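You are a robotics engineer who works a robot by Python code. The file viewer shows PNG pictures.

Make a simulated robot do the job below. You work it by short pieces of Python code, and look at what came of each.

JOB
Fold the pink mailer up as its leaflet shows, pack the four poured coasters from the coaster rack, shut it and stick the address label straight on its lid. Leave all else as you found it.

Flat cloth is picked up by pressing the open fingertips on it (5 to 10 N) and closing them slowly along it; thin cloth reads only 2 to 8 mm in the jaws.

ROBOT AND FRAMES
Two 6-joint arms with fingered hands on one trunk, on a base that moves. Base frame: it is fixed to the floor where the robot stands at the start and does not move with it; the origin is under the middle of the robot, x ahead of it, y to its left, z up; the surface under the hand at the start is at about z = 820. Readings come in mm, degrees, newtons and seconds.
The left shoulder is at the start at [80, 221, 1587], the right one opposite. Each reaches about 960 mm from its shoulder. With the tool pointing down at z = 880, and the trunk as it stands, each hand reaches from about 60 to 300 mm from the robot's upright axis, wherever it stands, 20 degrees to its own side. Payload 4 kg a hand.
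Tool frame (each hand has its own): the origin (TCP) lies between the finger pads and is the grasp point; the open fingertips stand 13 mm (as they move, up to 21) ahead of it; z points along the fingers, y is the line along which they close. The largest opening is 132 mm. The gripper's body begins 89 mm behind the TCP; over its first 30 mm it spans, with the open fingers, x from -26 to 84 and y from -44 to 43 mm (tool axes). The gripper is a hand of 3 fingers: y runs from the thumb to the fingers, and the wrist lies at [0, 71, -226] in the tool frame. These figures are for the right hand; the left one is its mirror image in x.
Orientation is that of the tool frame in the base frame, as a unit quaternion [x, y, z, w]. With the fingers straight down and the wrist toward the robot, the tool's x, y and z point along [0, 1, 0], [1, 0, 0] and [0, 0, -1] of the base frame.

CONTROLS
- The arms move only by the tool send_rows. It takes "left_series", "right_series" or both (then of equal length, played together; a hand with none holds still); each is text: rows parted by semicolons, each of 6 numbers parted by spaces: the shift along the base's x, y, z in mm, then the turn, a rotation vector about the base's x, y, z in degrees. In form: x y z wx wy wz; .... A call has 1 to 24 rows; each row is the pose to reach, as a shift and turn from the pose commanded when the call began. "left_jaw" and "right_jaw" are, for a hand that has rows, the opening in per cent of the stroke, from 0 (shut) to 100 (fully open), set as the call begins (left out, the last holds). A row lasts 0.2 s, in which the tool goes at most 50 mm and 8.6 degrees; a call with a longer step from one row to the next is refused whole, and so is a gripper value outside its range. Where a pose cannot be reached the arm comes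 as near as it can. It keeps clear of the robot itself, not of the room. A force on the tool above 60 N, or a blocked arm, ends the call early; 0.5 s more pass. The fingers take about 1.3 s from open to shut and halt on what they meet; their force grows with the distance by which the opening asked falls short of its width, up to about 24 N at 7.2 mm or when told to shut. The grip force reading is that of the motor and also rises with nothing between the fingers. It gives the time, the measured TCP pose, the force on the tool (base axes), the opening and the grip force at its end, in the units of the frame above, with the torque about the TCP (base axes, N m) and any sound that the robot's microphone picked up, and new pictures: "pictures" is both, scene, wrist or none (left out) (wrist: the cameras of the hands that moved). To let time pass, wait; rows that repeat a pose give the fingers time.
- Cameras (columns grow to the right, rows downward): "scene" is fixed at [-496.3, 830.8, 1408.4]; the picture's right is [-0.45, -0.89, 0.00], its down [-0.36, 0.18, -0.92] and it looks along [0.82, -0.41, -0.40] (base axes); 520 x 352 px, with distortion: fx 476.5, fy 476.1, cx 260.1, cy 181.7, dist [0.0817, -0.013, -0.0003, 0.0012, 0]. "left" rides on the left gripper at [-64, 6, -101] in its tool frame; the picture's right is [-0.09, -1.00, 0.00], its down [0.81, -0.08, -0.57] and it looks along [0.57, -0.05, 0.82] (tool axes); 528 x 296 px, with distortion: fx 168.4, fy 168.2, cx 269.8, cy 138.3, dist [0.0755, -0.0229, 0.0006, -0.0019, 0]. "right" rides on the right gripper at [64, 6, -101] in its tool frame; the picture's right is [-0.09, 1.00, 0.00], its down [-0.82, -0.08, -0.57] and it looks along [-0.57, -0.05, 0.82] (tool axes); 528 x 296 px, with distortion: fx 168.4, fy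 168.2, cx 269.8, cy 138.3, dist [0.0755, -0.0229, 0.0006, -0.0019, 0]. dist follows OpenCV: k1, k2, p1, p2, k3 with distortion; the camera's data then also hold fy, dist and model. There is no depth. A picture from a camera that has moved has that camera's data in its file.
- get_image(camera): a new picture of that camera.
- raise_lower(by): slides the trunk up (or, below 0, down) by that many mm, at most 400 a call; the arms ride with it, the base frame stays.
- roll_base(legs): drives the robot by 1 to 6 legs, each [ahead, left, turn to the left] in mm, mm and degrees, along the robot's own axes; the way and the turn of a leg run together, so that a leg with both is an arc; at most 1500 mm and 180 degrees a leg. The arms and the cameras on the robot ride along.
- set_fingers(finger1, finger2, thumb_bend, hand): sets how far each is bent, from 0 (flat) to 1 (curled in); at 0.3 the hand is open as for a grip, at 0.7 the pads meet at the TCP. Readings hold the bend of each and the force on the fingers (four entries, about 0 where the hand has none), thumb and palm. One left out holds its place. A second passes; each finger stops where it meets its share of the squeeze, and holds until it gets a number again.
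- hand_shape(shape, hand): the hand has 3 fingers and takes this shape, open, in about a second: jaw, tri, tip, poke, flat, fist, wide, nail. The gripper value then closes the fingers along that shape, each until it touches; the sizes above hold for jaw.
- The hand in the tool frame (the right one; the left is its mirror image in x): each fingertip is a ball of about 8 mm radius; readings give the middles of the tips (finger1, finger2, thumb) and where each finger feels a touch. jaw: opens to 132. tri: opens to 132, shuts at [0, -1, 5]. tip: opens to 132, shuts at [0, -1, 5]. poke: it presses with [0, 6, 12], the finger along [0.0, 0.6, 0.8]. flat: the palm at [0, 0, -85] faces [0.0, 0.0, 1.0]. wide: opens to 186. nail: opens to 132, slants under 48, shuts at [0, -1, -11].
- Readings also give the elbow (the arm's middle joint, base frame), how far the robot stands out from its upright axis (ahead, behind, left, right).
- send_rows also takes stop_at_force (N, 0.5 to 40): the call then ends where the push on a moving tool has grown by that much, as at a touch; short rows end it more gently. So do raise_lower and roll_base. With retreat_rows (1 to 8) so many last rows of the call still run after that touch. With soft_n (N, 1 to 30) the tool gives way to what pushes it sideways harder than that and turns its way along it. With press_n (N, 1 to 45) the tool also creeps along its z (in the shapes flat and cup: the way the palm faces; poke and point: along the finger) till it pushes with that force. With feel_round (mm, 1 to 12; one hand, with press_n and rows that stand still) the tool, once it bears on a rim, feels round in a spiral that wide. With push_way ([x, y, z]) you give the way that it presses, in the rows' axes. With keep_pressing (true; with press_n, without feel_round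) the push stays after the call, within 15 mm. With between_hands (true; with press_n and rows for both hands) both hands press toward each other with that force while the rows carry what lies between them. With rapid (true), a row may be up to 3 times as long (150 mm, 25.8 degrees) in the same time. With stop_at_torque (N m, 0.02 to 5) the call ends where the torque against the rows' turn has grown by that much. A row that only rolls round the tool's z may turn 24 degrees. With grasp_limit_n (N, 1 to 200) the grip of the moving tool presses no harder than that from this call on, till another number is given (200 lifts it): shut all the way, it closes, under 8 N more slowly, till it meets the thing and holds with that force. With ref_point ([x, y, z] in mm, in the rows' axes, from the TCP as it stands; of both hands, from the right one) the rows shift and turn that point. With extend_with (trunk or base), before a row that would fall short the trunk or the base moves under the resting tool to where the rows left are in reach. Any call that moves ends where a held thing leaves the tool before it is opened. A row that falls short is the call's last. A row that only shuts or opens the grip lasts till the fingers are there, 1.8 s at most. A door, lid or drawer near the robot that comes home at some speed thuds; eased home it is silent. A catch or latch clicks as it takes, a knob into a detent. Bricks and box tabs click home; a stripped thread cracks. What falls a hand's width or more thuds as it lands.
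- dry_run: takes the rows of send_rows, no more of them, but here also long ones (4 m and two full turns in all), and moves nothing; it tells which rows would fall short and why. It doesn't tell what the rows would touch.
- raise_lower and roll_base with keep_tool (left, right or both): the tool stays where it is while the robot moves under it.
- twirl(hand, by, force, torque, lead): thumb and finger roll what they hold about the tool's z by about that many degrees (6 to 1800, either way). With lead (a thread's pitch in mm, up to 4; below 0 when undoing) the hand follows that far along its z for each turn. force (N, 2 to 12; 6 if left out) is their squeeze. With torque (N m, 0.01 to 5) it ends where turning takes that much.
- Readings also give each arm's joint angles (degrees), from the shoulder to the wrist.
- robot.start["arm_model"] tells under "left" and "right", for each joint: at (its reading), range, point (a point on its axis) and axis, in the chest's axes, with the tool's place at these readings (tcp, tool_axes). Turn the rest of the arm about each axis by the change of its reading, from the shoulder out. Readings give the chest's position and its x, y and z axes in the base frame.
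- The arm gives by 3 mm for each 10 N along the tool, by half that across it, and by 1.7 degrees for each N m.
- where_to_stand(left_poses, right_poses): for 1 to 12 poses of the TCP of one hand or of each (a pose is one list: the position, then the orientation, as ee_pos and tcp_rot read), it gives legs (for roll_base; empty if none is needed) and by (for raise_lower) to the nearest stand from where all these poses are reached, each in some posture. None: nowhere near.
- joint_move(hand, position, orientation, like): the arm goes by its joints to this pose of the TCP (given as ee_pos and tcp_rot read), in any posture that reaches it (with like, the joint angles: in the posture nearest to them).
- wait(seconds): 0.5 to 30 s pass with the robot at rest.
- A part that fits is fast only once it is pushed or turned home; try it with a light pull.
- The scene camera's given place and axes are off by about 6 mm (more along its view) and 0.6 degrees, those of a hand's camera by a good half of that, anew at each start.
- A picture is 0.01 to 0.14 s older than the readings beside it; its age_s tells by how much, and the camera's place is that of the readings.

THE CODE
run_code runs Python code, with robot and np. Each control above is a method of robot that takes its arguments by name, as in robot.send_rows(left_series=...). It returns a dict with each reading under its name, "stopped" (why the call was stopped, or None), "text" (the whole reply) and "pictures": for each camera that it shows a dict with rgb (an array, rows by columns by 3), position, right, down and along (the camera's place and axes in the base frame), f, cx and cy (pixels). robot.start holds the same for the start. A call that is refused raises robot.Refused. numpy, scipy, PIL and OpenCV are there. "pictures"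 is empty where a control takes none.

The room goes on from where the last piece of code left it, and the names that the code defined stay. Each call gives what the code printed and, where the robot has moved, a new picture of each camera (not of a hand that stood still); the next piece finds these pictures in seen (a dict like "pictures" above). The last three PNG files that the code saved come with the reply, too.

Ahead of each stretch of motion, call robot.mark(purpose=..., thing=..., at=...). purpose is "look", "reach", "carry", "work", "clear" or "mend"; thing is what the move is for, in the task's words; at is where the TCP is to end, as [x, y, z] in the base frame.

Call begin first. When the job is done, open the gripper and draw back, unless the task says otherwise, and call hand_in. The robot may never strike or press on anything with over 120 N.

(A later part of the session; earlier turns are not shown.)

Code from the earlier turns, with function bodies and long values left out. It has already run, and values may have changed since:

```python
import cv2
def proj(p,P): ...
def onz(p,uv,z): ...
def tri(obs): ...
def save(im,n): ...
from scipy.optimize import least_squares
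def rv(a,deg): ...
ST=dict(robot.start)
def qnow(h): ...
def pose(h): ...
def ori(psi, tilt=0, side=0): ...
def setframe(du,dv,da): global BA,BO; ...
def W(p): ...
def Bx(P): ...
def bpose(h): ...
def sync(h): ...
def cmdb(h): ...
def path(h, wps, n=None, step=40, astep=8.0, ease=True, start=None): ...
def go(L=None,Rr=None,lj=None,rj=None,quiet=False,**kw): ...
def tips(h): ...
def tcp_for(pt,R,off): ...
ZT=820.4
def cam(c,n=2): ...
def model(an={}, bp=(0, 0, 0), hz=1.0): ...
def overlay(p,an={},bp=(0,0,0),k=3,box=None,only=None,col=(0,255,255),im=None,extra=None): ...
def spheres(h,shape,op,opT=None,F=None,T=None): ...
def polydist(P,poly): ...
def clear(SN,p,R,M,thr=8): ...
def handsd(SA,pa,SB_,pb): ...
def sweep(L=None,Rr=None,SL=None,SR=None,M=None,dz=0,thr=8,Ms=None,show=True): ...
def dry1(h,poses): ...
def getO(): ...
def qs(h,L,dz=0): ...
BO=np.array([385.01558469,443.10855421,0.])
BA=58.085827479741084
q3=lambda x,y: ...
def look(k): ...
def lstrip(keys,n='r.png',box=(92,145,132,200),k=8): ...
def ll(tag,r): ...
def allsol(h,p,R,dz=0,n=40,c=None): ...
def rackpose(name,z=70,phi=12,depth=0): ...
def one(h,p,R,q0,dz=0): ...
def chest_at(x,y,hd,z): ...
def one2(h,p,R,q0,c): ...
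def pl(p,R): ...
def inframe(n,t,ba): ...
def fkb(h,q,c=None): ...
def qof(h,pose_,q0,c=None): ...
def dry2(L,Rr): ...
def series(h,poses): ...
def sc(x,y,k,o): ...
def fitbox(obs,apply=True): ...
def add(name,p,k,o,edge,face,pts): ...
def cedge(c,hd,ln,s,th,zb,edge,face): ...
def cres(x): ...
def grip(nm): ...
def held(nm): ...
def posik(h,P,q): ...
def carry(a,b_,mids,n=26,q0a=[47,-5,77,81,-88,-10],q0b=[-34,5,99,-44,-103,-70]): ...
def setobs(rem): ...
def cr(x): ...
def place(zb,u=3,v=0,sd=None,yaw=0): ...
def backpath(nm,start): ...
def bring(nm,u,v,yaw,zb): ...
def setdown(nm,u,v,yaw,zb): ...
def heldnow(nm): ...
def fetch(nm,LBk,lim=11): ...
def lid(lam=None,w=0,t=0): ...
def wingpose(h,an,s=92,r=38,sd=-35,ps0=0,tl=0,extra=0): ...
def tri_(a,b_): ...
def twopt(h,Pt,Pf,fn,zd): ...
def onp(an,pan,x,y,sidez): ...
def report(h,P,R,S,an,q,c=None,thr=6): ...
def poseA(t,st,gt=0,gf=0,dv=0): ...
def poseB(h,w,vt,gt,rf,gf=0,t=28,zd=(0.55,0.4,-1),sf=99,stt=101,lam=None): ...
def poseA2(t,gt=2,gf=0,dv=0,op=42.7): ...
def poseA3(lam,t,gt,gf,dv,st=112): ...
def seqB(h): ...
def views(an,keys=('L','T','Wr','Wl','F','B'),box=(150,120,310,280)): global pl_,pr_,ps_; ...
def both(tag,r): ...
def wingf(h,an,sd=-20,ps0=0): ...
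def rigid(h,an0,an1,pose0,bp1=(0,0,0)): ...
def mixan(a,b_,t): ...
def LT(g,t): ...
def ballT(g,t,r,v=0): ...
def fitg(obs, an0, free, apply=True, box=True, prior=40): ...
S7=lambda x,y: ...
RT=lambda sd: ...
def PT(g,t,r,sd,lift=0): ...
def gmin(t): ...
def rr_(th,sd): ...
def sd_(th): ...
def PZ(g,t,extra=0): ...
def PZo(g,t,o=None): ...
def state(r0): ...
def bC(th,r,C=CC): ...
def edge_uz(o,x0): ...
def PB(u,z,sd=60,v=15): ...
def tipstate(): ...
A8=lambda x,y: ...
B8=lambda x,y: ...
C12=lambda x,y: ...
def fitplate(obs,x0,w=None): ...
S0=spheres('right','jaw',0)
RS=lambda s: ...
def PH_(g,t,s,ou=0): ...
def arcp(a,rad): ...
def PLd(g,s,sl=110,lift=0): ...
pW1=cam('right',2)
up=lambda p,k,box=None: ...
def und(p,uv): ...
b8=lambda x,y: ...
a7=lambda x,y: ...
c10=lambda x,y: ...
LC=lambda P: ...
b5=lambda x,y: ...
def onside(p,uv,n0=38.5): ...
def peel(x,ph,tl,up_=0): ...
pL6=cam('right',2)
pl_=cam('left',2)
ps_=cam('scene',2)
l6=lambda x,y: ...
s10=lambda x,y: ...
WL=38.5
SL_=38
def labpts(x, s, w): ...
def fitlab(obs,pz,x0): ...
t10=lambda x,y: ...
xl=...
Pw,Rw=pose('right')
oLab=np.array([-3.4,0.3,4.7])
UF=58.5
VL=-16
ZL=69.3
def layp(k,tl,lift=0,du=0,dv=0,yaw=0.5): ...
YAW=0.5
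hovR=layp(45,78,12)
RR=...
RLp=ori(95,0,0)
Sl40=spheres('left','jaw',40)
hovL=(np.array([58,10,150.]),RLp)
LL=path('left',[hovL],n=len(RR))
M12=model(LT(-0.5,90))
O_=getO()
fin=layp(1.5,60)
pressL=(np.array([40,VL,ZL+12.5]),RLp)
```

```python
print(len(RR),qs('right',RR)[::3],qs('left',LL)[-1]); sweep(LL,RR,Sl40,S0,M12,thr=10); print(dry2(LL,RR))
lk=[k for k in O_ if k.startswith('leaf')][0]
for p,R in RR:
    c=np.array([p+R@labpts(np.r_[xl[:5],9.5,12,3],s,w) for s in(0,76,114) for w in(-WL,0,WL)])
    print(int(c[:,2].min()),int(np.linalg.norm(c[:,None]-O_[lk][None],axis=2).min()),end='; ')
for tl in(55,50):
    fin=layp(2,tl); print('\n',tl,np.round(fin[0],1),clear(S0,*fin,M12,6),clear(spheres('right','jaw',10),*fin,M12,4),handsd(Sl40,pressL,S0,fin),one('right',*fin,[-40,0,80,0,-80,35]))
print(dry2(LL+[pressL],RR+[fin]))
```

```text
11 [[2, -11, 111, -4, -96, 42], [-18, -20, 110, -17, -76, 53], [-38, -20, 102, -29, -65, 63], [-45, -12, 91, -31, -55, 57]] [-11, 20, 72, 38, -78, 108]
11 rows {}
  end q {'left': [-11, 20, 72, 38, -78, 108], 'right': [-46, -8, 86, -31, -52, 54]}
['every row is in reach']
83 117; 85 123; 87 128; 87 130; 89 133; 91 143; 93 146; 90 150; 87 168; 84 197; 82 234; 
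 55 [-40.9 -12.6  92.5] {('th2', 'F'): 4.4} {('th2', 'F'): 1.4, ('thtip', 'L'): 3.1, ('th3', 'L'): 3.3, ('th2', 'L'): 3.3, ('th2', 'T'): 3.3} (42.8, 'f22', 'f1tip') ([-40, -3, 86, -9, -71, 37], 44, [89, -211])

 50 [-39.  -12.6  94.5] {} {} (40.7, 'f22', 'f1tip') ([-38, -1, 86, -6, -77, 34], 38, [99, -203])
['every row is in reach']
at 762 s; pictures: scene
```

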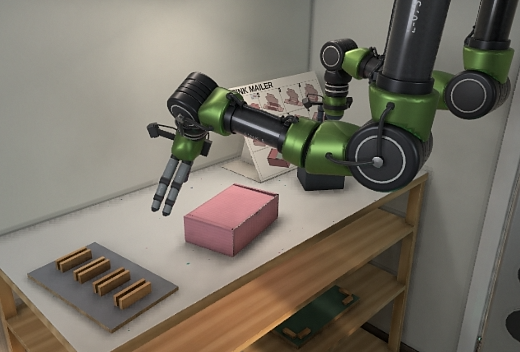

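```python
hovR=layp(45,78,16)
RR=path('right',[(np.array([-105,-310,184.]),ori(-46,56,0)),(np.array([-88,-160,170.]),ori(-22,73,0)),hovR],n=12)
LL=path('left',[hovL],n=12)
robot.mark(purpose='carry',thing='address label',at=W(hovR[0]).tolist())
r=go(LL,RR,lj=30,quiet=True); both('hover',r); print(ST['right_fingertips'],np.round(bpose('right')[0]-hovR[0],1),np.round(bpose('right')[1],3))
pr_=cam('right',3); pl_=cam('left',3); ps_=cam('scene',3)
def labpoly(x,pz):
    p,R=pz; return np.array([p+R@labpts(x,s,w) for s,w in[(0,WL),(38,WL),(76,WL),(114,WL),(114,-WL),(76,-WL),(38,-WL),(0,-WL)]])
TG=np.array([[UF,VL+WL,ZL],[UF,VL-WL,ZL],[UF-114,VL-WL,ZL],[UF-114,VL+WL,ZL]]); OUT=np.array([[68,109.5,70],[68,-109.5,70],[-68,-109.5,70],[-68,109.5,70.]])
ex={'lab':labpoly(np.r_[xl[:5],10,13,3],bpose('right')),'tg':TG,'out':OUT}
save(overlay(pr_,extra=ex,k=4,box=(80,0,430,296)),'r.png'); save(overlay(pl_,extra=ex,k=4,box=(100,30,460,296)),'l.png'); save(overlay(ps_,extra=ex,k=9,box=(170,140,320,265)),'s.png')
```

```text
hover op 39.6 0.0 L [0.0, 0.0, 0.0] [-0.2  0.   0.5] R [4.3, 4.5, 9.1] [0.5 0.8 1.3] None []
[[12.2, 7.8, 5.3], [-12.0, 7.7, 5.1], [0.4, -5.3, 3.4]] [-1.5  0.2 -0.5] [[-0.008  0.209  0.978]
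 [ 1.    -0.004  0.009]
 [ 0.006  0.978 -0.209]]
at 766 s; pictures: scene, right, left, r.png, l.png, s.png
```

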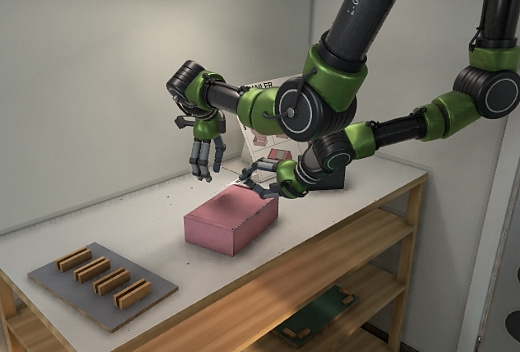

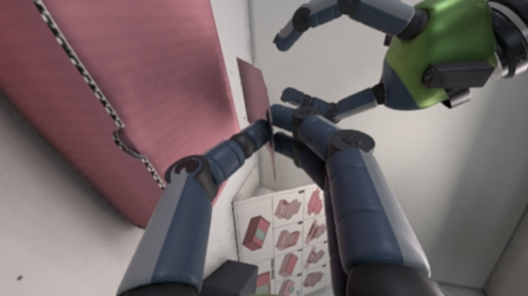

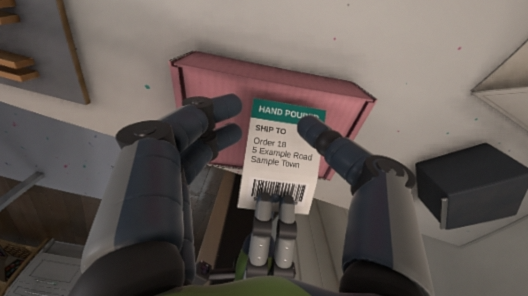

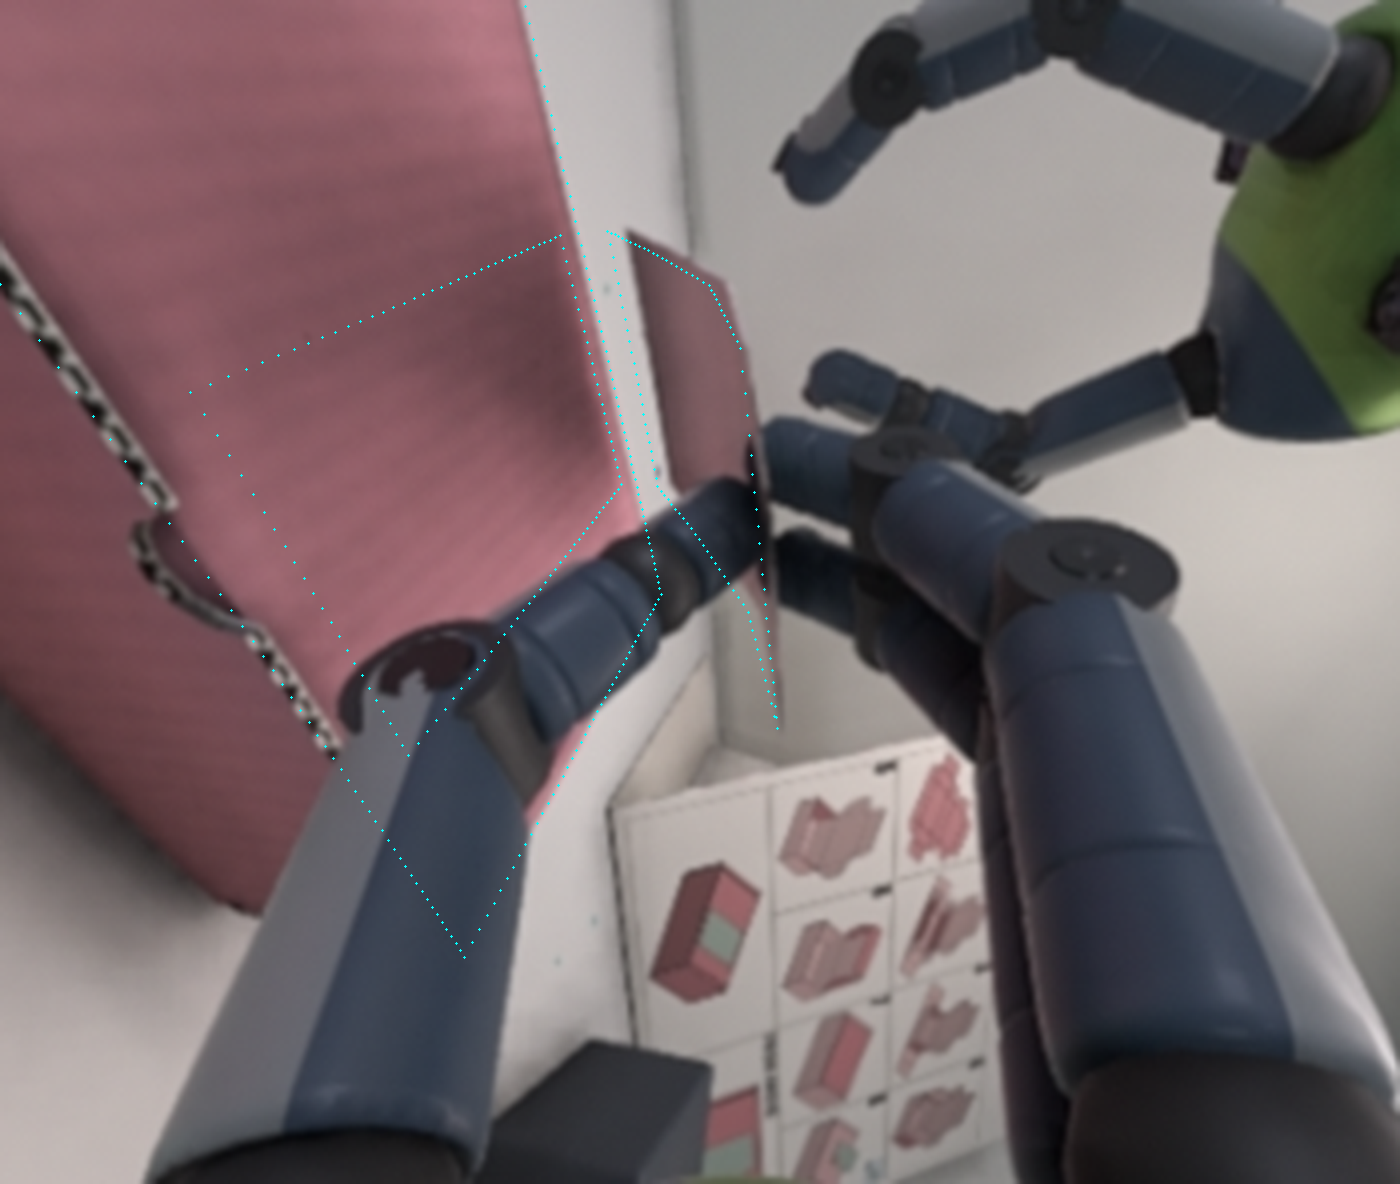

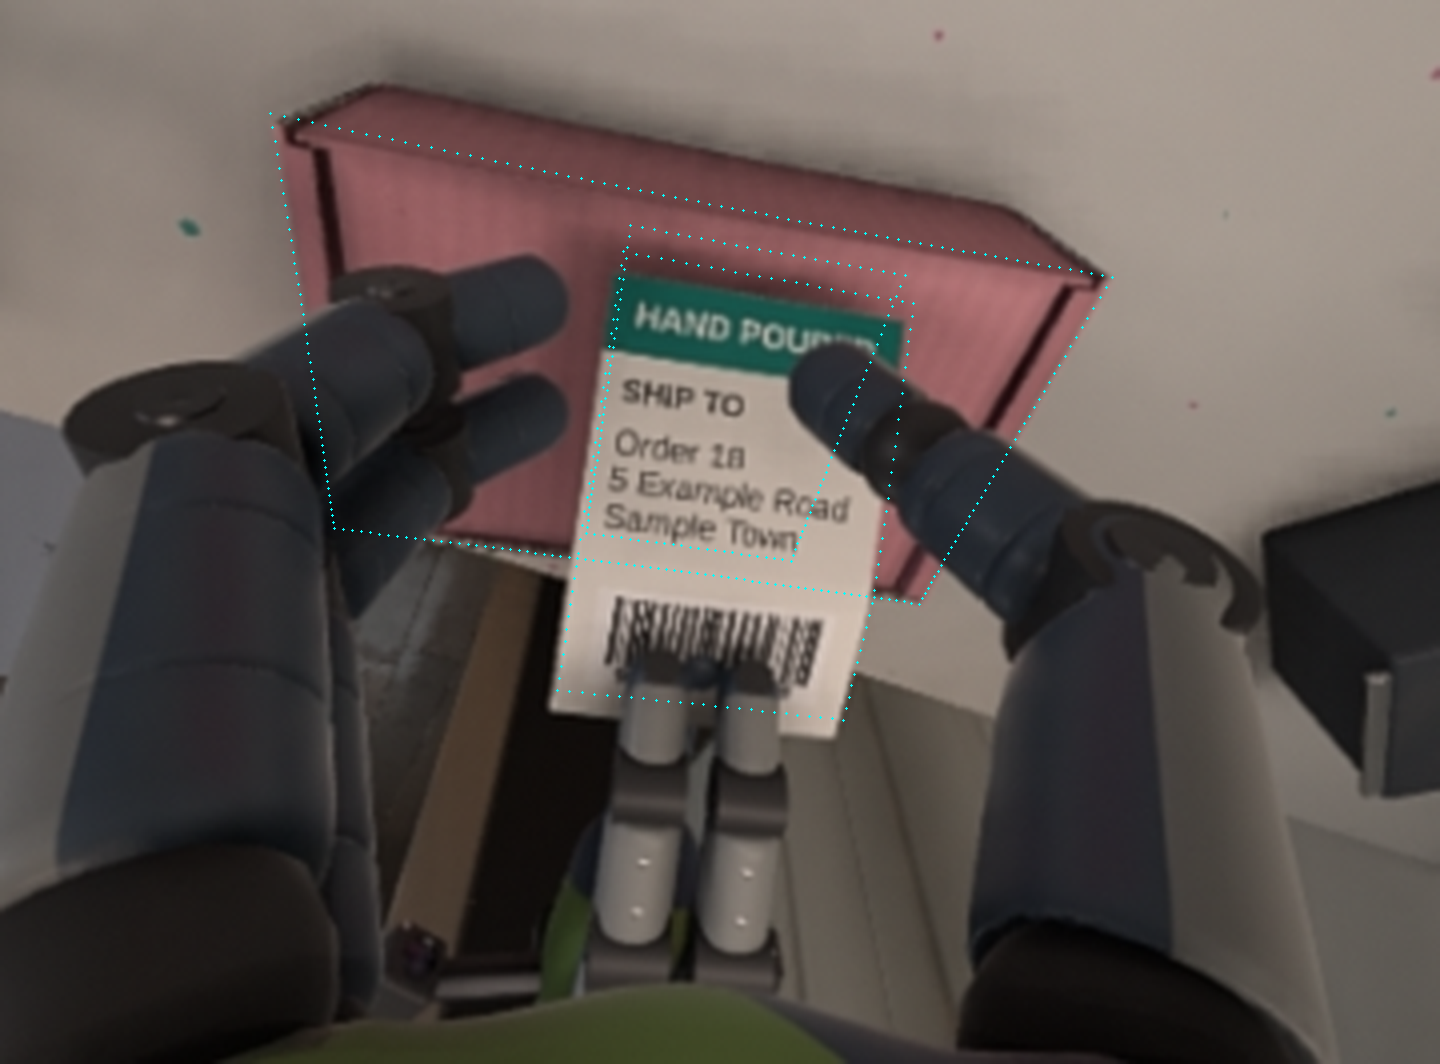

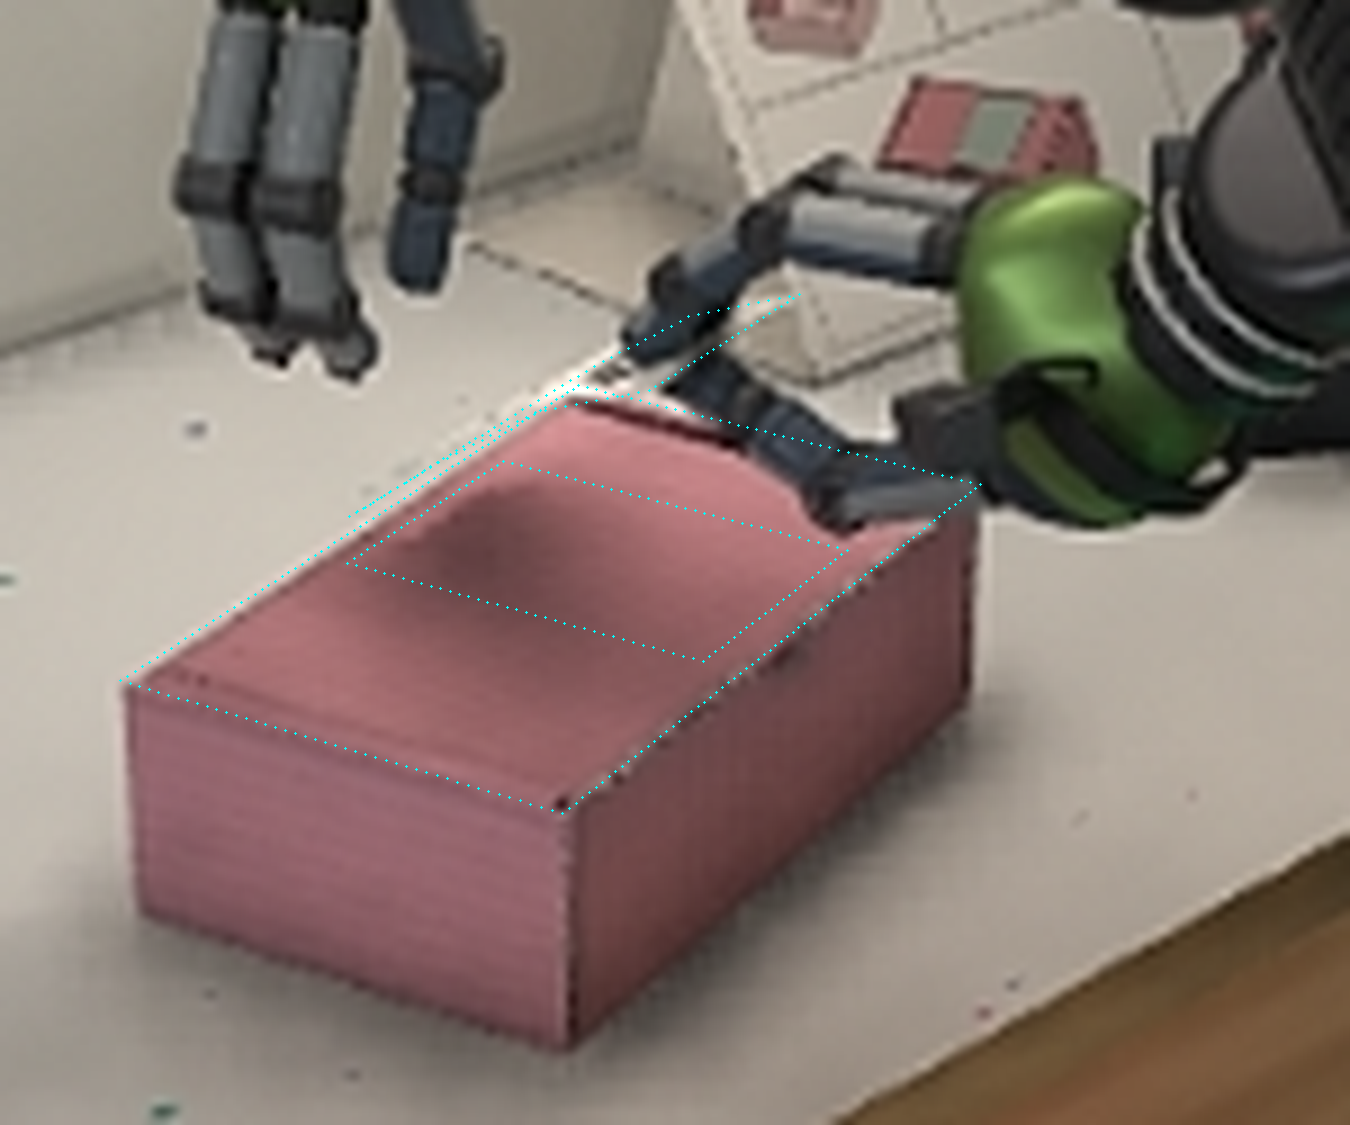

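```python
l4=lambda x,y: sc(x,y,4,(100,30)); r4=lambda x,y: sc(x,y,4,(80,0))
x2=fitlab([(pr_,r4(627,229),(114,WL)),(pr_,r4(722,278),(76,WL)),(pr_,r4(745,350),(38,WL)),(pr_,r4(781,728),(0,-WL)),(pr_,r4(676,485),(114,WL),(114,-WL))],pose('right'),np.r_[xl[:5],9,8,3])
print('far end (right cam)',np.round(labpoly(x2,bpose('right'))[[3,4,0,7]],1).tolist())
X,e=tri([(pr_,r4(627,229)),(pl_,l4(612,272))]); print('FL tri',np.round(Bx(X),1),e)
X,e=tri([(pr_,r4(781,728)),(pl_,l4(835,738))]); print('NR tri',np.round(Bx(X),1),e)
LPt=labpoly(x2,bpose('right'))
for nm,uv,i in[('FL',l4(612,272),3),('FR',l4(905,322),4),('NL',l4(550,710),0),('NR',l4(835,738),7)]: print(nm,np.round(Bx(onz(pl_,[uv],ZT+LPt[i][2])[0]),1),np.round(LPt[i],1))
for nm,uv,z in[('BL',l4(272,116),70),('BR',l4(1110,278),70),('FRc',l4(922,603),70),('hingeL',l4(330,150),69.3),('hingeR',l4(1058,286),69.3),('frontL',l4(480,540),69),('frontR',l4(893,590),68.5),('bl0',l4(383,82),0),('br0',l4(1008,206),0)]: print(nm,np.round(Bx(onz(pl_,[uv],ZT+z)[0]),1))
for nm,uv,z in[('F1',r4(0,262),69.4),('F2',r4(160,505),69.4),('F3',r4(325,752),69.4),('B1',r4(518,0),69.3),('B2',r4(625,480),69.3),('base',r4(222,903),0)]: print('r',nm,np.round(Bx(onz(pr_,[uv],ZT+z)[0]),1))
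im=up(pl_,4,(100,30,460,296))
for t in tips('right'): cv2.circle(im,tuple(np.round((proj(pl_,W(t))-[100,30]+.5)*4-.5).astype(int).tolist()),int(8*168/175*4),(0,255,255),1)
save(im[500:900,450:950].repeat(2,0).repeat(2,1),'l.png')
im=up(pr_,4,(80,0,430,296))
for t in tips('left'): cv2.circle(im,tuple(np.round((proj(pr_,W(t))-[80,0]+.5)*4-.5).astype(int).tolist()),28,(0,255,255),1)
save(im[0:500,600:1100].repeat(2,0).repeat(2,1),'r.png')
```

```text
[-21.5   2.8   1.3   9.4   2.    5.    3.5  32.8] err [0.6, 1.7, 0.3, 0.9, 0.2]
far end (right cam) [[54.7, 23.2, 90.8], [67.0, -52.6, 85.2], [-38.2, 4.0, 145.3], [-25.9, -71.8, 139.7]]
FL tri [53.5 24.4 91.1] [array([-0.1, -0.6]), array([0.6, 0.2])]
NR tri [-42.6 -51.7 145.3] [array([1.2, 1. ]), array([-0.6, -1.2])]
FL [53.4 25.  90.8] [54.7 23.2 90.8]
FR [ 51.5 -52.9  85.2] [ 67.  -52.6  85.2]
NL [-46.   23.7 145.3] [-38.2   4.  145.3]
NR [-53.4 -56.9 139.7] [-25.9 -71.8 139.7]
BL [ 67.5 109.1  70. ]
BR [  67.5 -109.1   70. ]
FRc [ -67.4 -110.6   70. ]
hingeL [62.2 97.2 69.3]
hingeR [ 62.8 -97.1  69.3]
frontL [-66.1  59.7  69. ]
frontR [-64.2 -98.   68.5]
bl0 [ 65.3 107.9   0. ]
br0 [  66.3 -109.5    0. ]
r F1 [-66.3  41.4  69.4]
r F2 [-67.3  11.4  69.4]
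r F3 [-68.2 -37.8  69.4]
r B1 [66.6 71.  69.3]
r B2 [ 61.9 -54.8  69.3]
r base [ -65.3 -109.3    0. ]
at 766 s; pictures: l.png, r.png
```

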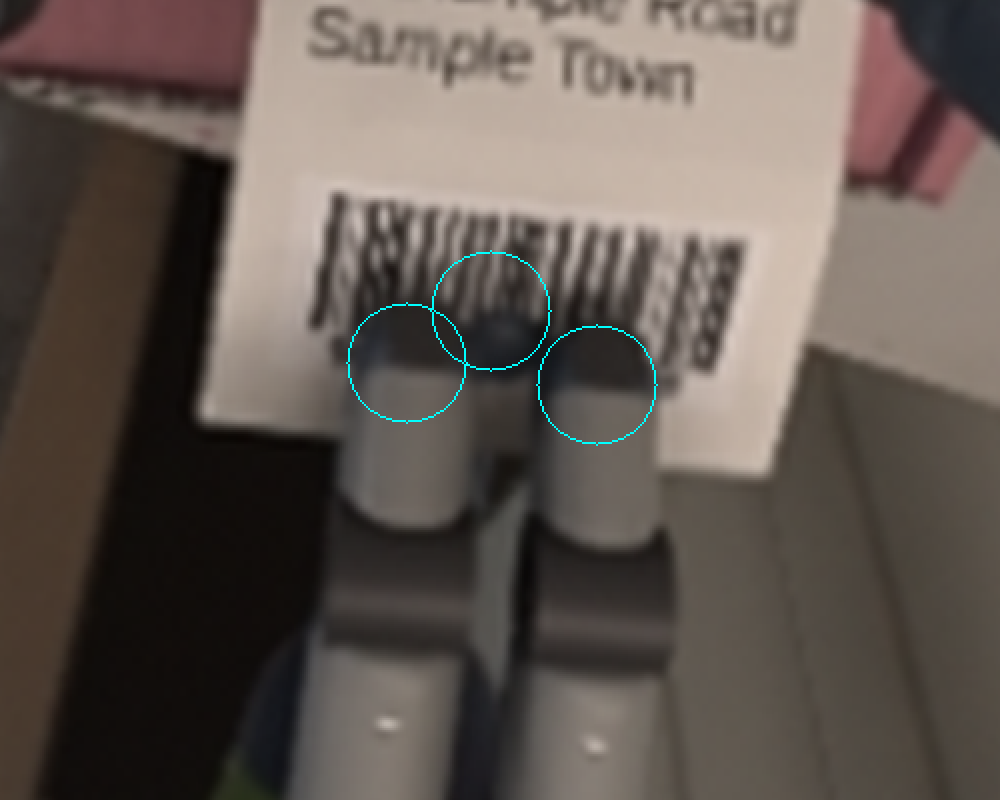

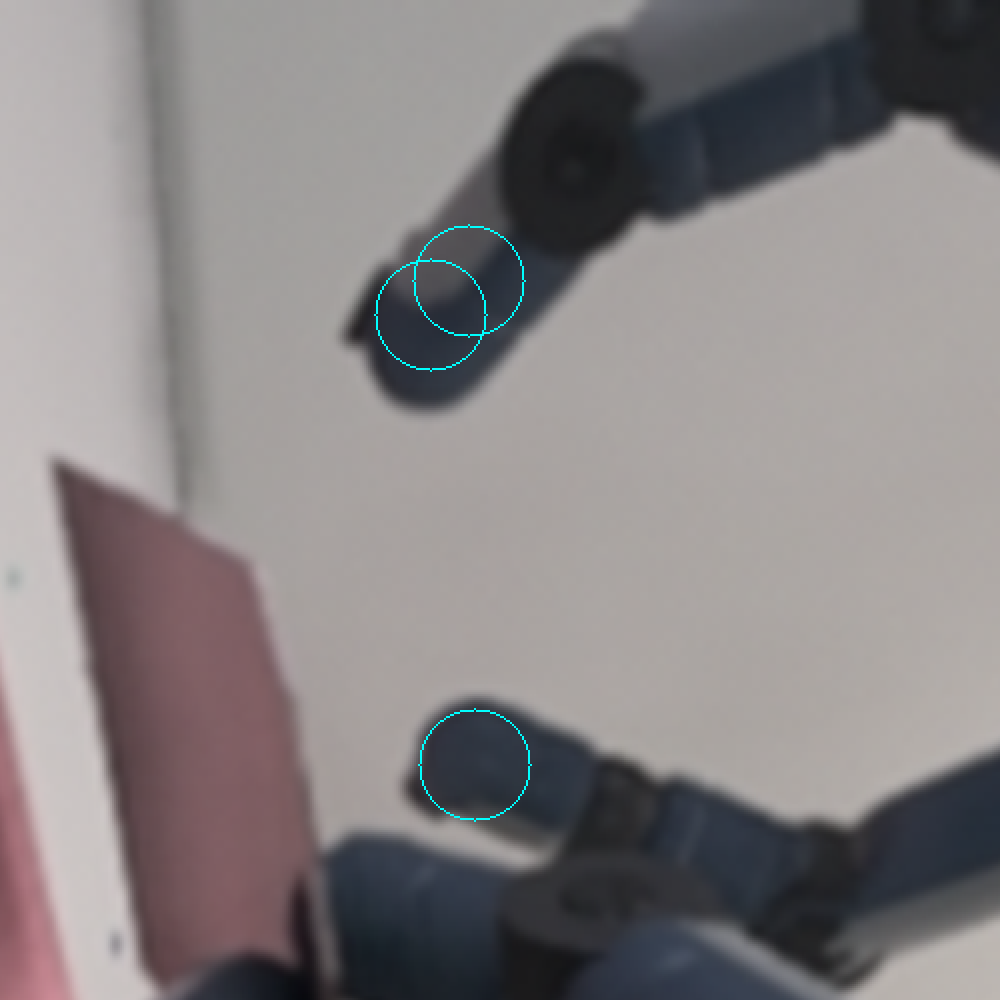

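```python
x2=fitlab([(pr_,r4(627,229),(114,WL)),(pr_,r4(781,728),(0,-WL)),(pr_,r4(676,485),(114,WL),(114,-WL)),(pr_,r4(722,278),(20,WL),(100,WL)),(pr_,r4(675,253),(20,WL),(114,WL)),
 (pl_,l4(612,272),(114,WL)),(pl_,l4(905,322),(114,-WL)),(pl_,l4(550,710),(0,WL)),(pl_,l4(835,738),(0,-WL))],pose('right'),np.r_[-3,1.8,-9,0,0,9,8,3])
LPt=labpoly(x2,bpose('right')); print(np.round(LPt,1).tolist())
print('far edge yaw',np.round(np.degrees(np.arctan2(-(LPt[3]-LPt[4])[0],(LPt[3]-LPt[4])[1])),1))
ex={'lab':LPt}
save(overlay(pr_,extra=ex,k=8,box=(210,40,310,200)),'r.png'); save(overlay(pl_,extra=ex,k=7,box=(215,80,345,225)),'l.png')
```

```text
[ -1.9   3.  -11.2  -0.2   0.4   4.6  21.3  -5.1] err [1.3, 3.7, 0.6, 0.6, 0.2, 0.2, 1.4, 0.4, 0.5]
[[-44.5, 24.0, 145.9], [-8.1, 24.3, 135.1], [21.8, 24.7, 111.7], [53.8, 25.0, 91.1], [54.0, -51.9, 90.1], [22.1, -52.3, 110.8], [-7.9, -52.7, 134.1], [-44.3, -53.0, 145.0]]
far edge yaw 0.2
at 766 s; pictures: r.png, l.png
```

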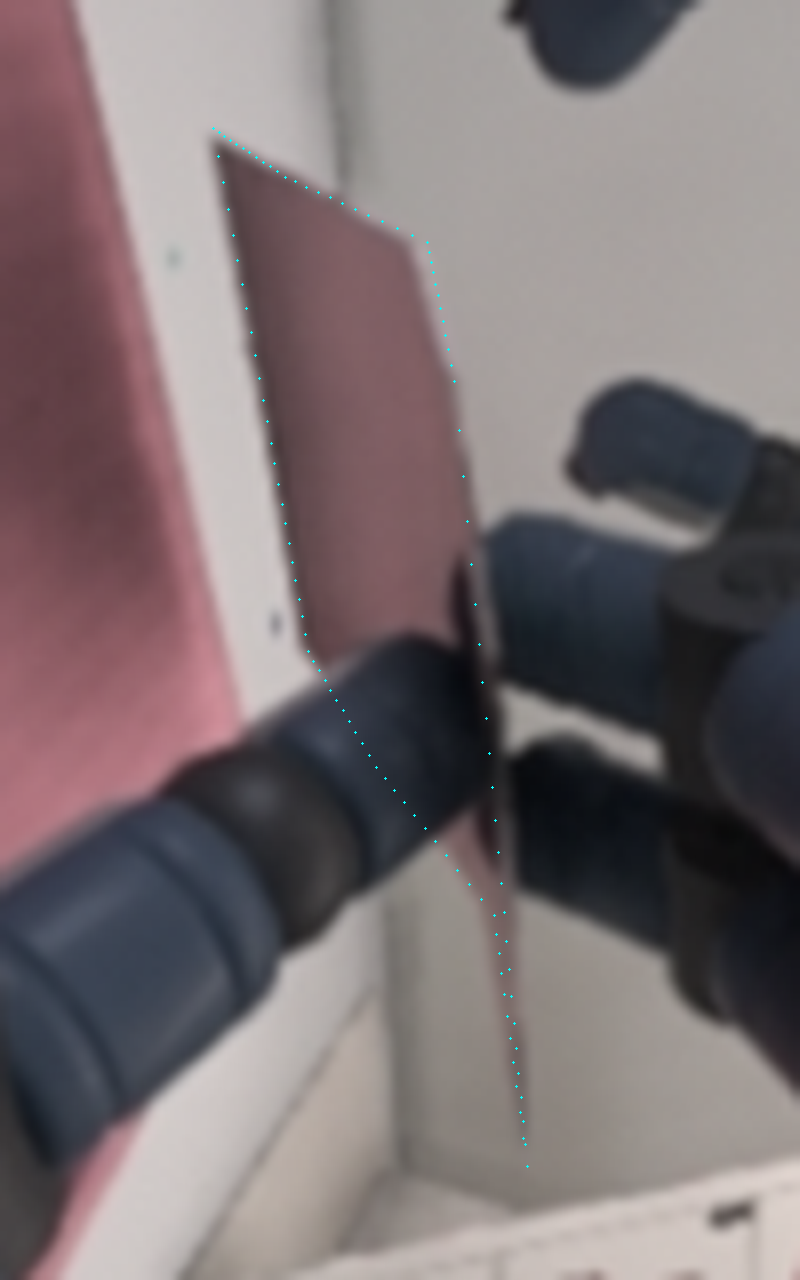

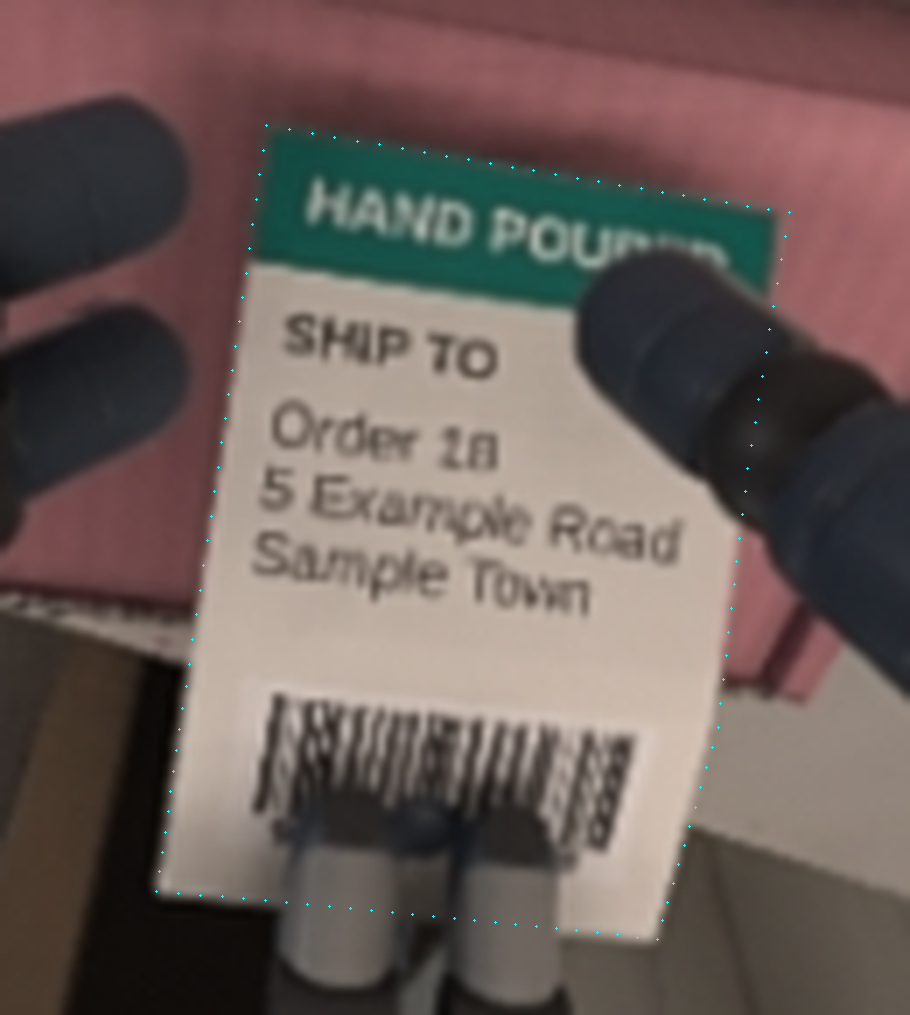

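```python
UF=56; oLab=np.array([-1.9,1.5,4.7]); VL=-15.5; YAW=0.2
def layp(k,tl,lift=0,du=0):
    al=np.radians(96-tl); R=ori(YAW,tl,0); dx=np.sqrt(76**2-k**2)+22.5*np.cos(al)
    return (tcp_for([UF-dx+du,VL,ZL+k+22.5*np.sin(al)+lift],R,oLab),R)
print(np.round(layp(44,78,21.3,-2)[0],1),np.round(bpose('right')[0],1),np.round(cmdb('right')[0],1))
RR=[layp(44,78,11,0.5),layp(44,78,3,1),layp(41,76,0,1),layp(34,71,0,1),layp(26,66,0,1),layp(18,61,0,.5),layp(11,56,0,.5),layp(6,53,0,.5),layp(2.5,50,0,.5)]
print(clear(S0,*RR[-1],M12,8),dry1('right',RR))
robot.mark(purpose='carry',thing='address label (lay it on the lid)',at=W(RR[-1][0]).tolist())
r=go(None,RR,quiet=True); both('laid',r); print(np.round(bpose('right')[0]-RR[-1][0],1),ST['right_fingertips'])
pr_=cam('right',3); pl_=cam('left',3); ps_=cam('scene',3)
TG=np.array([[UF,VL+WL,ZL],[UF,VL-WL,ZL],[UF-114,VL-WL,ZL-1],[UF-114,VL+WL,ZL-1]]); ex={'tg':TG,'out':OUT}
save(overlay(pr_,extra=ex,k=4,box=(80,0,430,296)),'r.png'); save(overlay(pl_,extra=ex,k=6,box=(150,35,400,230)),'l.png'); save(overlay(ps_,extra=ex,k=9,box=(170,140,320,265)),'s.png')
```

```text
[-34.3 -13.6 141.1] [-34.1 -12.4 140.2] [-32.6 -12.6 140.7]
{('th2', 'F'): 4.1, ('thtip', 'L'): 4.6, ('th3', 'L'): 5.2, ('th2', 'L'): 5.9, ('th2', 'T'): 6.1} ['every row is in reach']
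laid op 39.6 0.0 L [0.0, 0.0, 0.0] [-0.4 -0.2 -0.3] R [5.0, 4.4, 9.8] [-1.  -0.3  0.1] None []
[-0.4 -0.1  0.5] [[12.5, 7.2, 5.1], [-12.0, 7.7, 5.1], [0.4, -5.3, 3.4]]
at 768 s; pictures: scene, right, r.png, l.png, s.png
```

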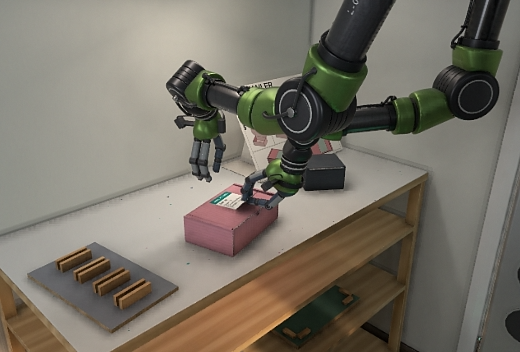

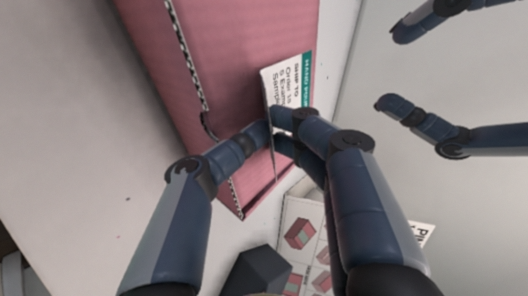

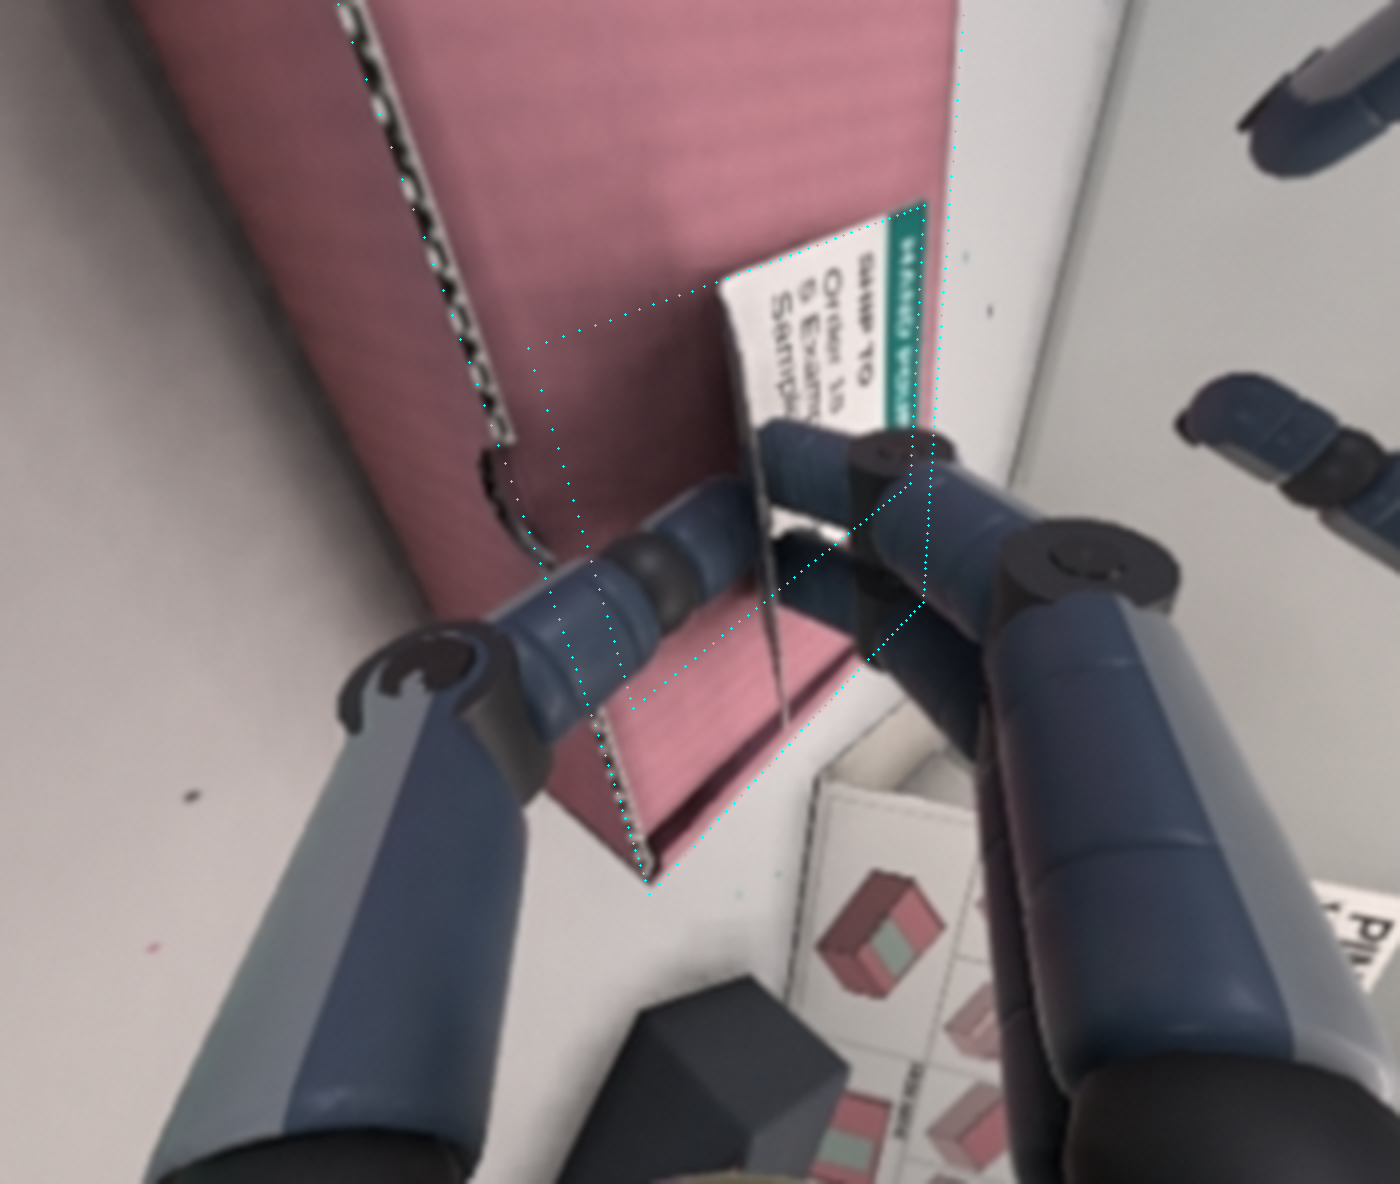

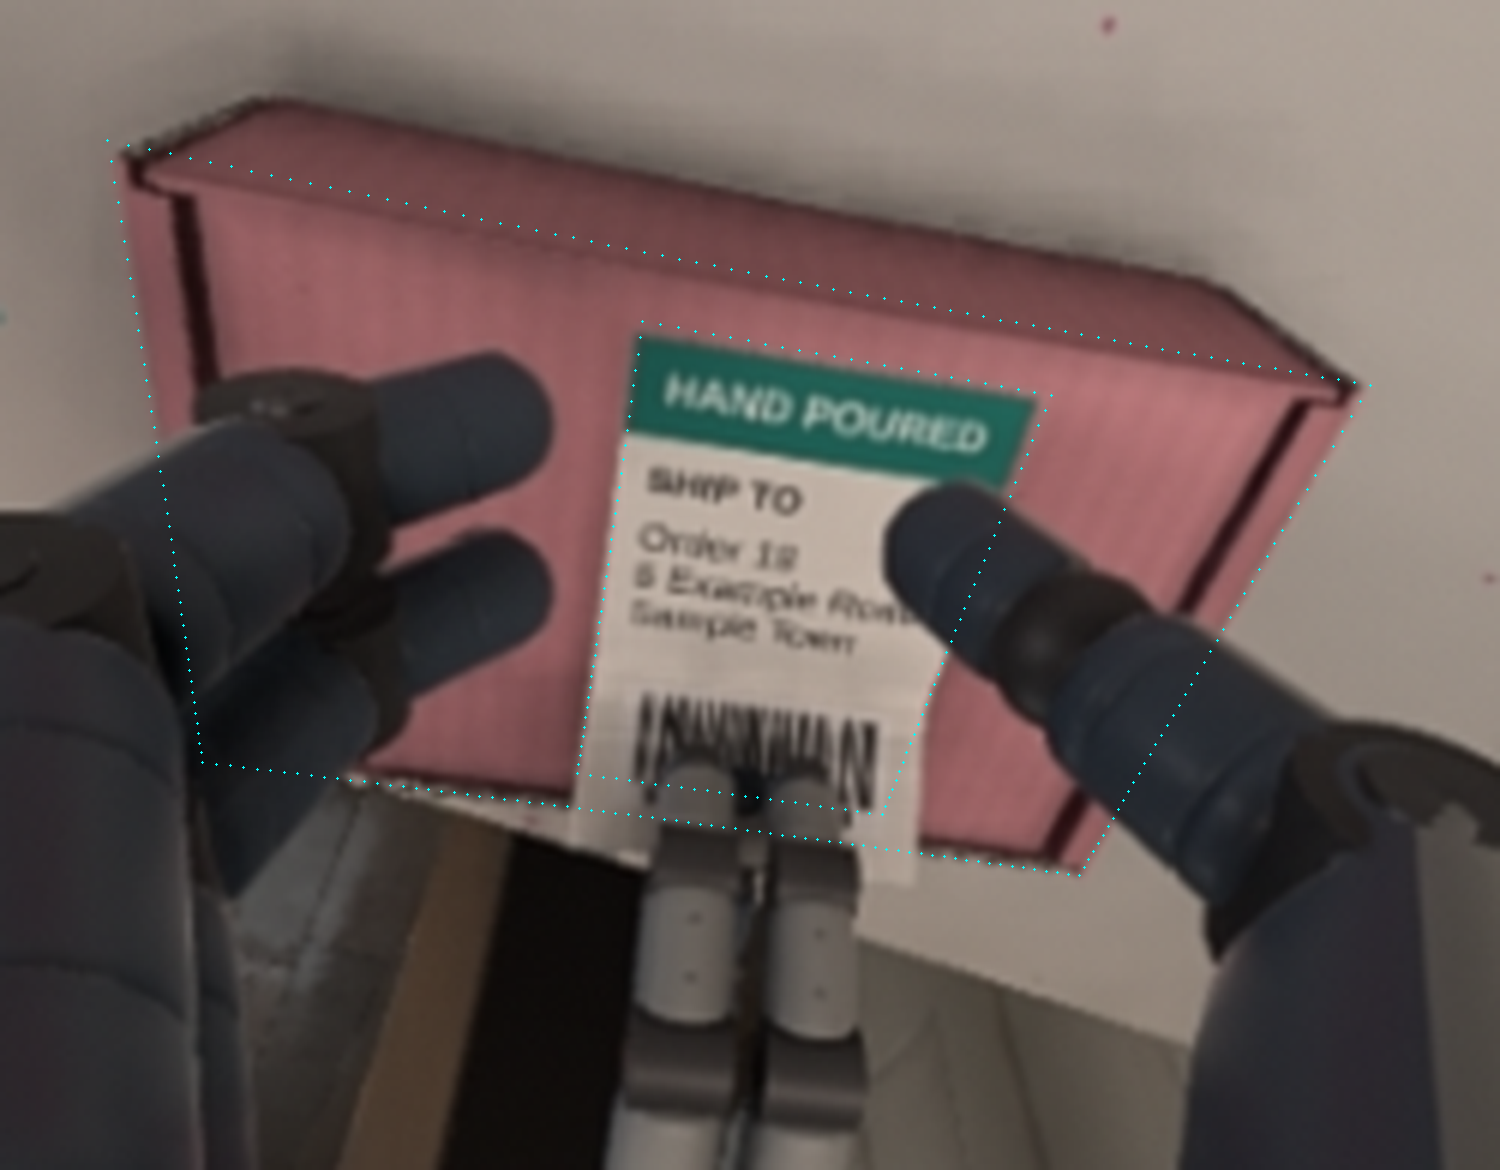

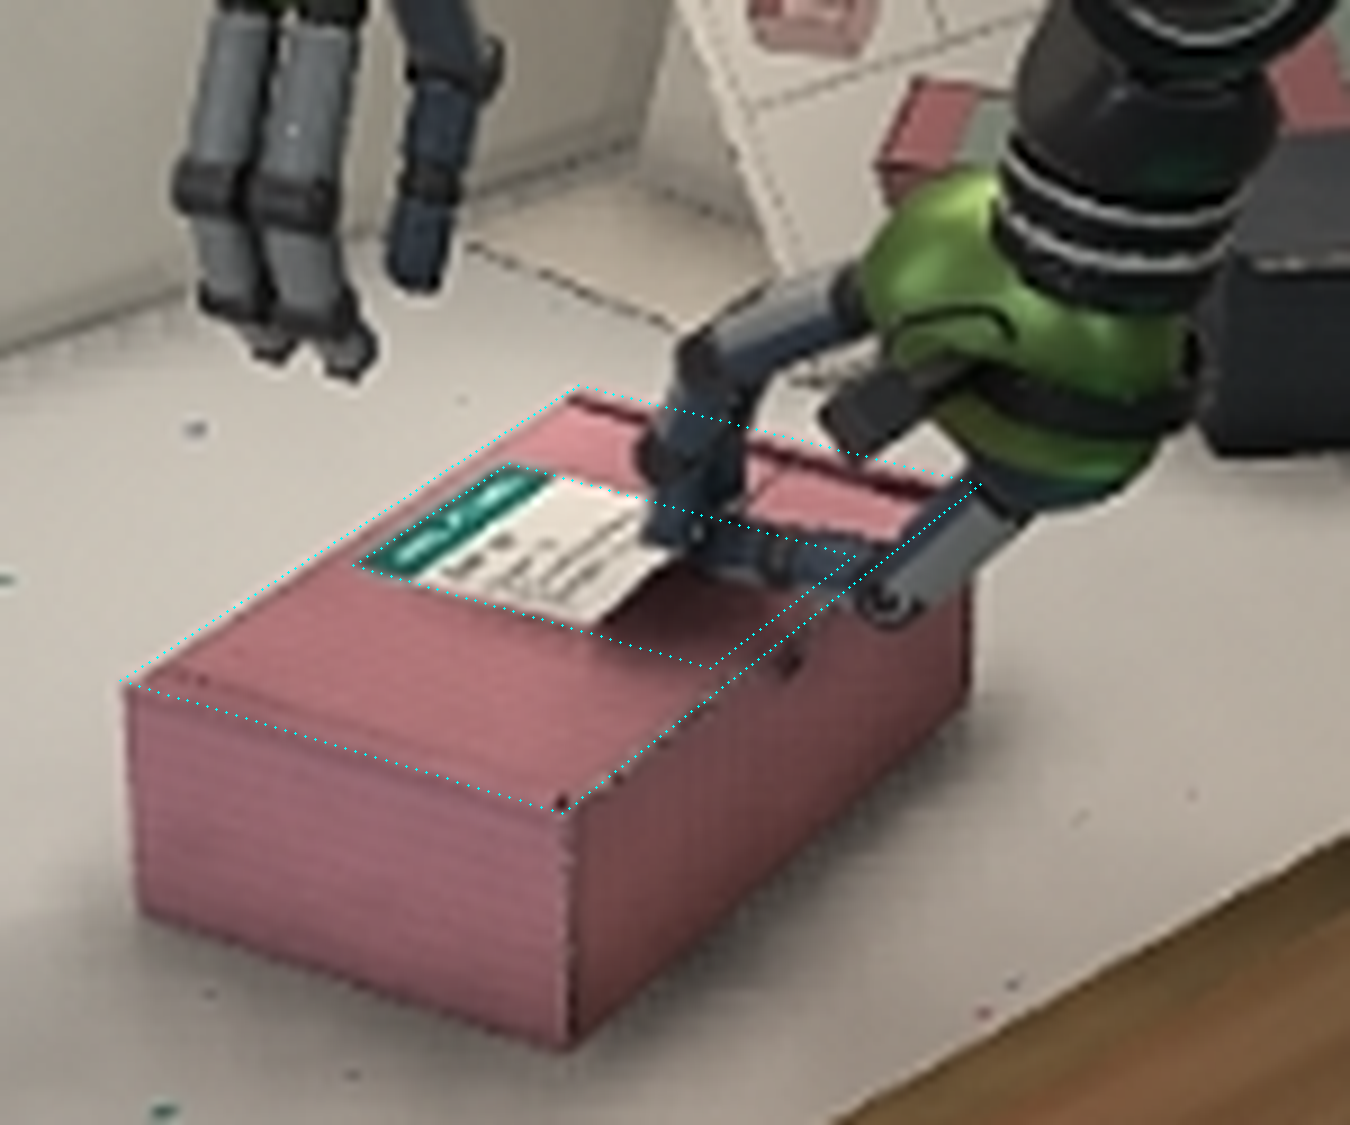

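```python
RLp=ori(92,0,0); VLc=-14.5
def LP(u,z): return (np.array([u,VLc,z]),RLp)
LL=path('left',[LP(40,104),LP(36,84.5)],n=4); print(dry1('left',LL)); sweep(LL,None,Sl40,S0,M12,thr=1)
robot.mark(purpose='work',thing='address label (press it on)',at=W(LP(36,82)[0]).tolist())
r=go(LL,None,quiet=True); both('near',r); print(np.round(tips('left'),1))
r=go([cmdb('left')]*5,None,quiet=True,press_n=12,keep_pressing=True); both('press',r); print(np.round(tips('left'),1),ST['left_fingertips'])
```

```text
['every row is in reach']
4 rows {}
  end q {'left': [-15, 20, 62, 40, -70, 101], 'right': [-39, -1, 86, -6, -76, 35]}
near op 39.9 0.0 L [0.5, 0.0, 0.1] [-0.8  0.6  0.1] R [4.5, 4.6, 9.7] [-0.9 -0.8  0.5] None []
[[ 44.1  10.6  81. ]
 [ 20.9   9.2  80.6]
 [ 34.6 -46.7  81.2]]
press op 39.1 0.0 L [7.0, 0.3, 6.6] [-3.   1.6 13.8] R [4.5, 5.0, 9.4] [ 0.2 -0.4  0. ] None []
[[ 46.3  11.6  78.8]
 [ 23.   10.2  78.3]
 [ 36.7 -45.1  79. ]] [[-11.4, 28.1, 4.4], [11.9, 27.6, 4.9], [0.5, -28.2, 4.2]]
at 772 s; pictures: scene, left
```

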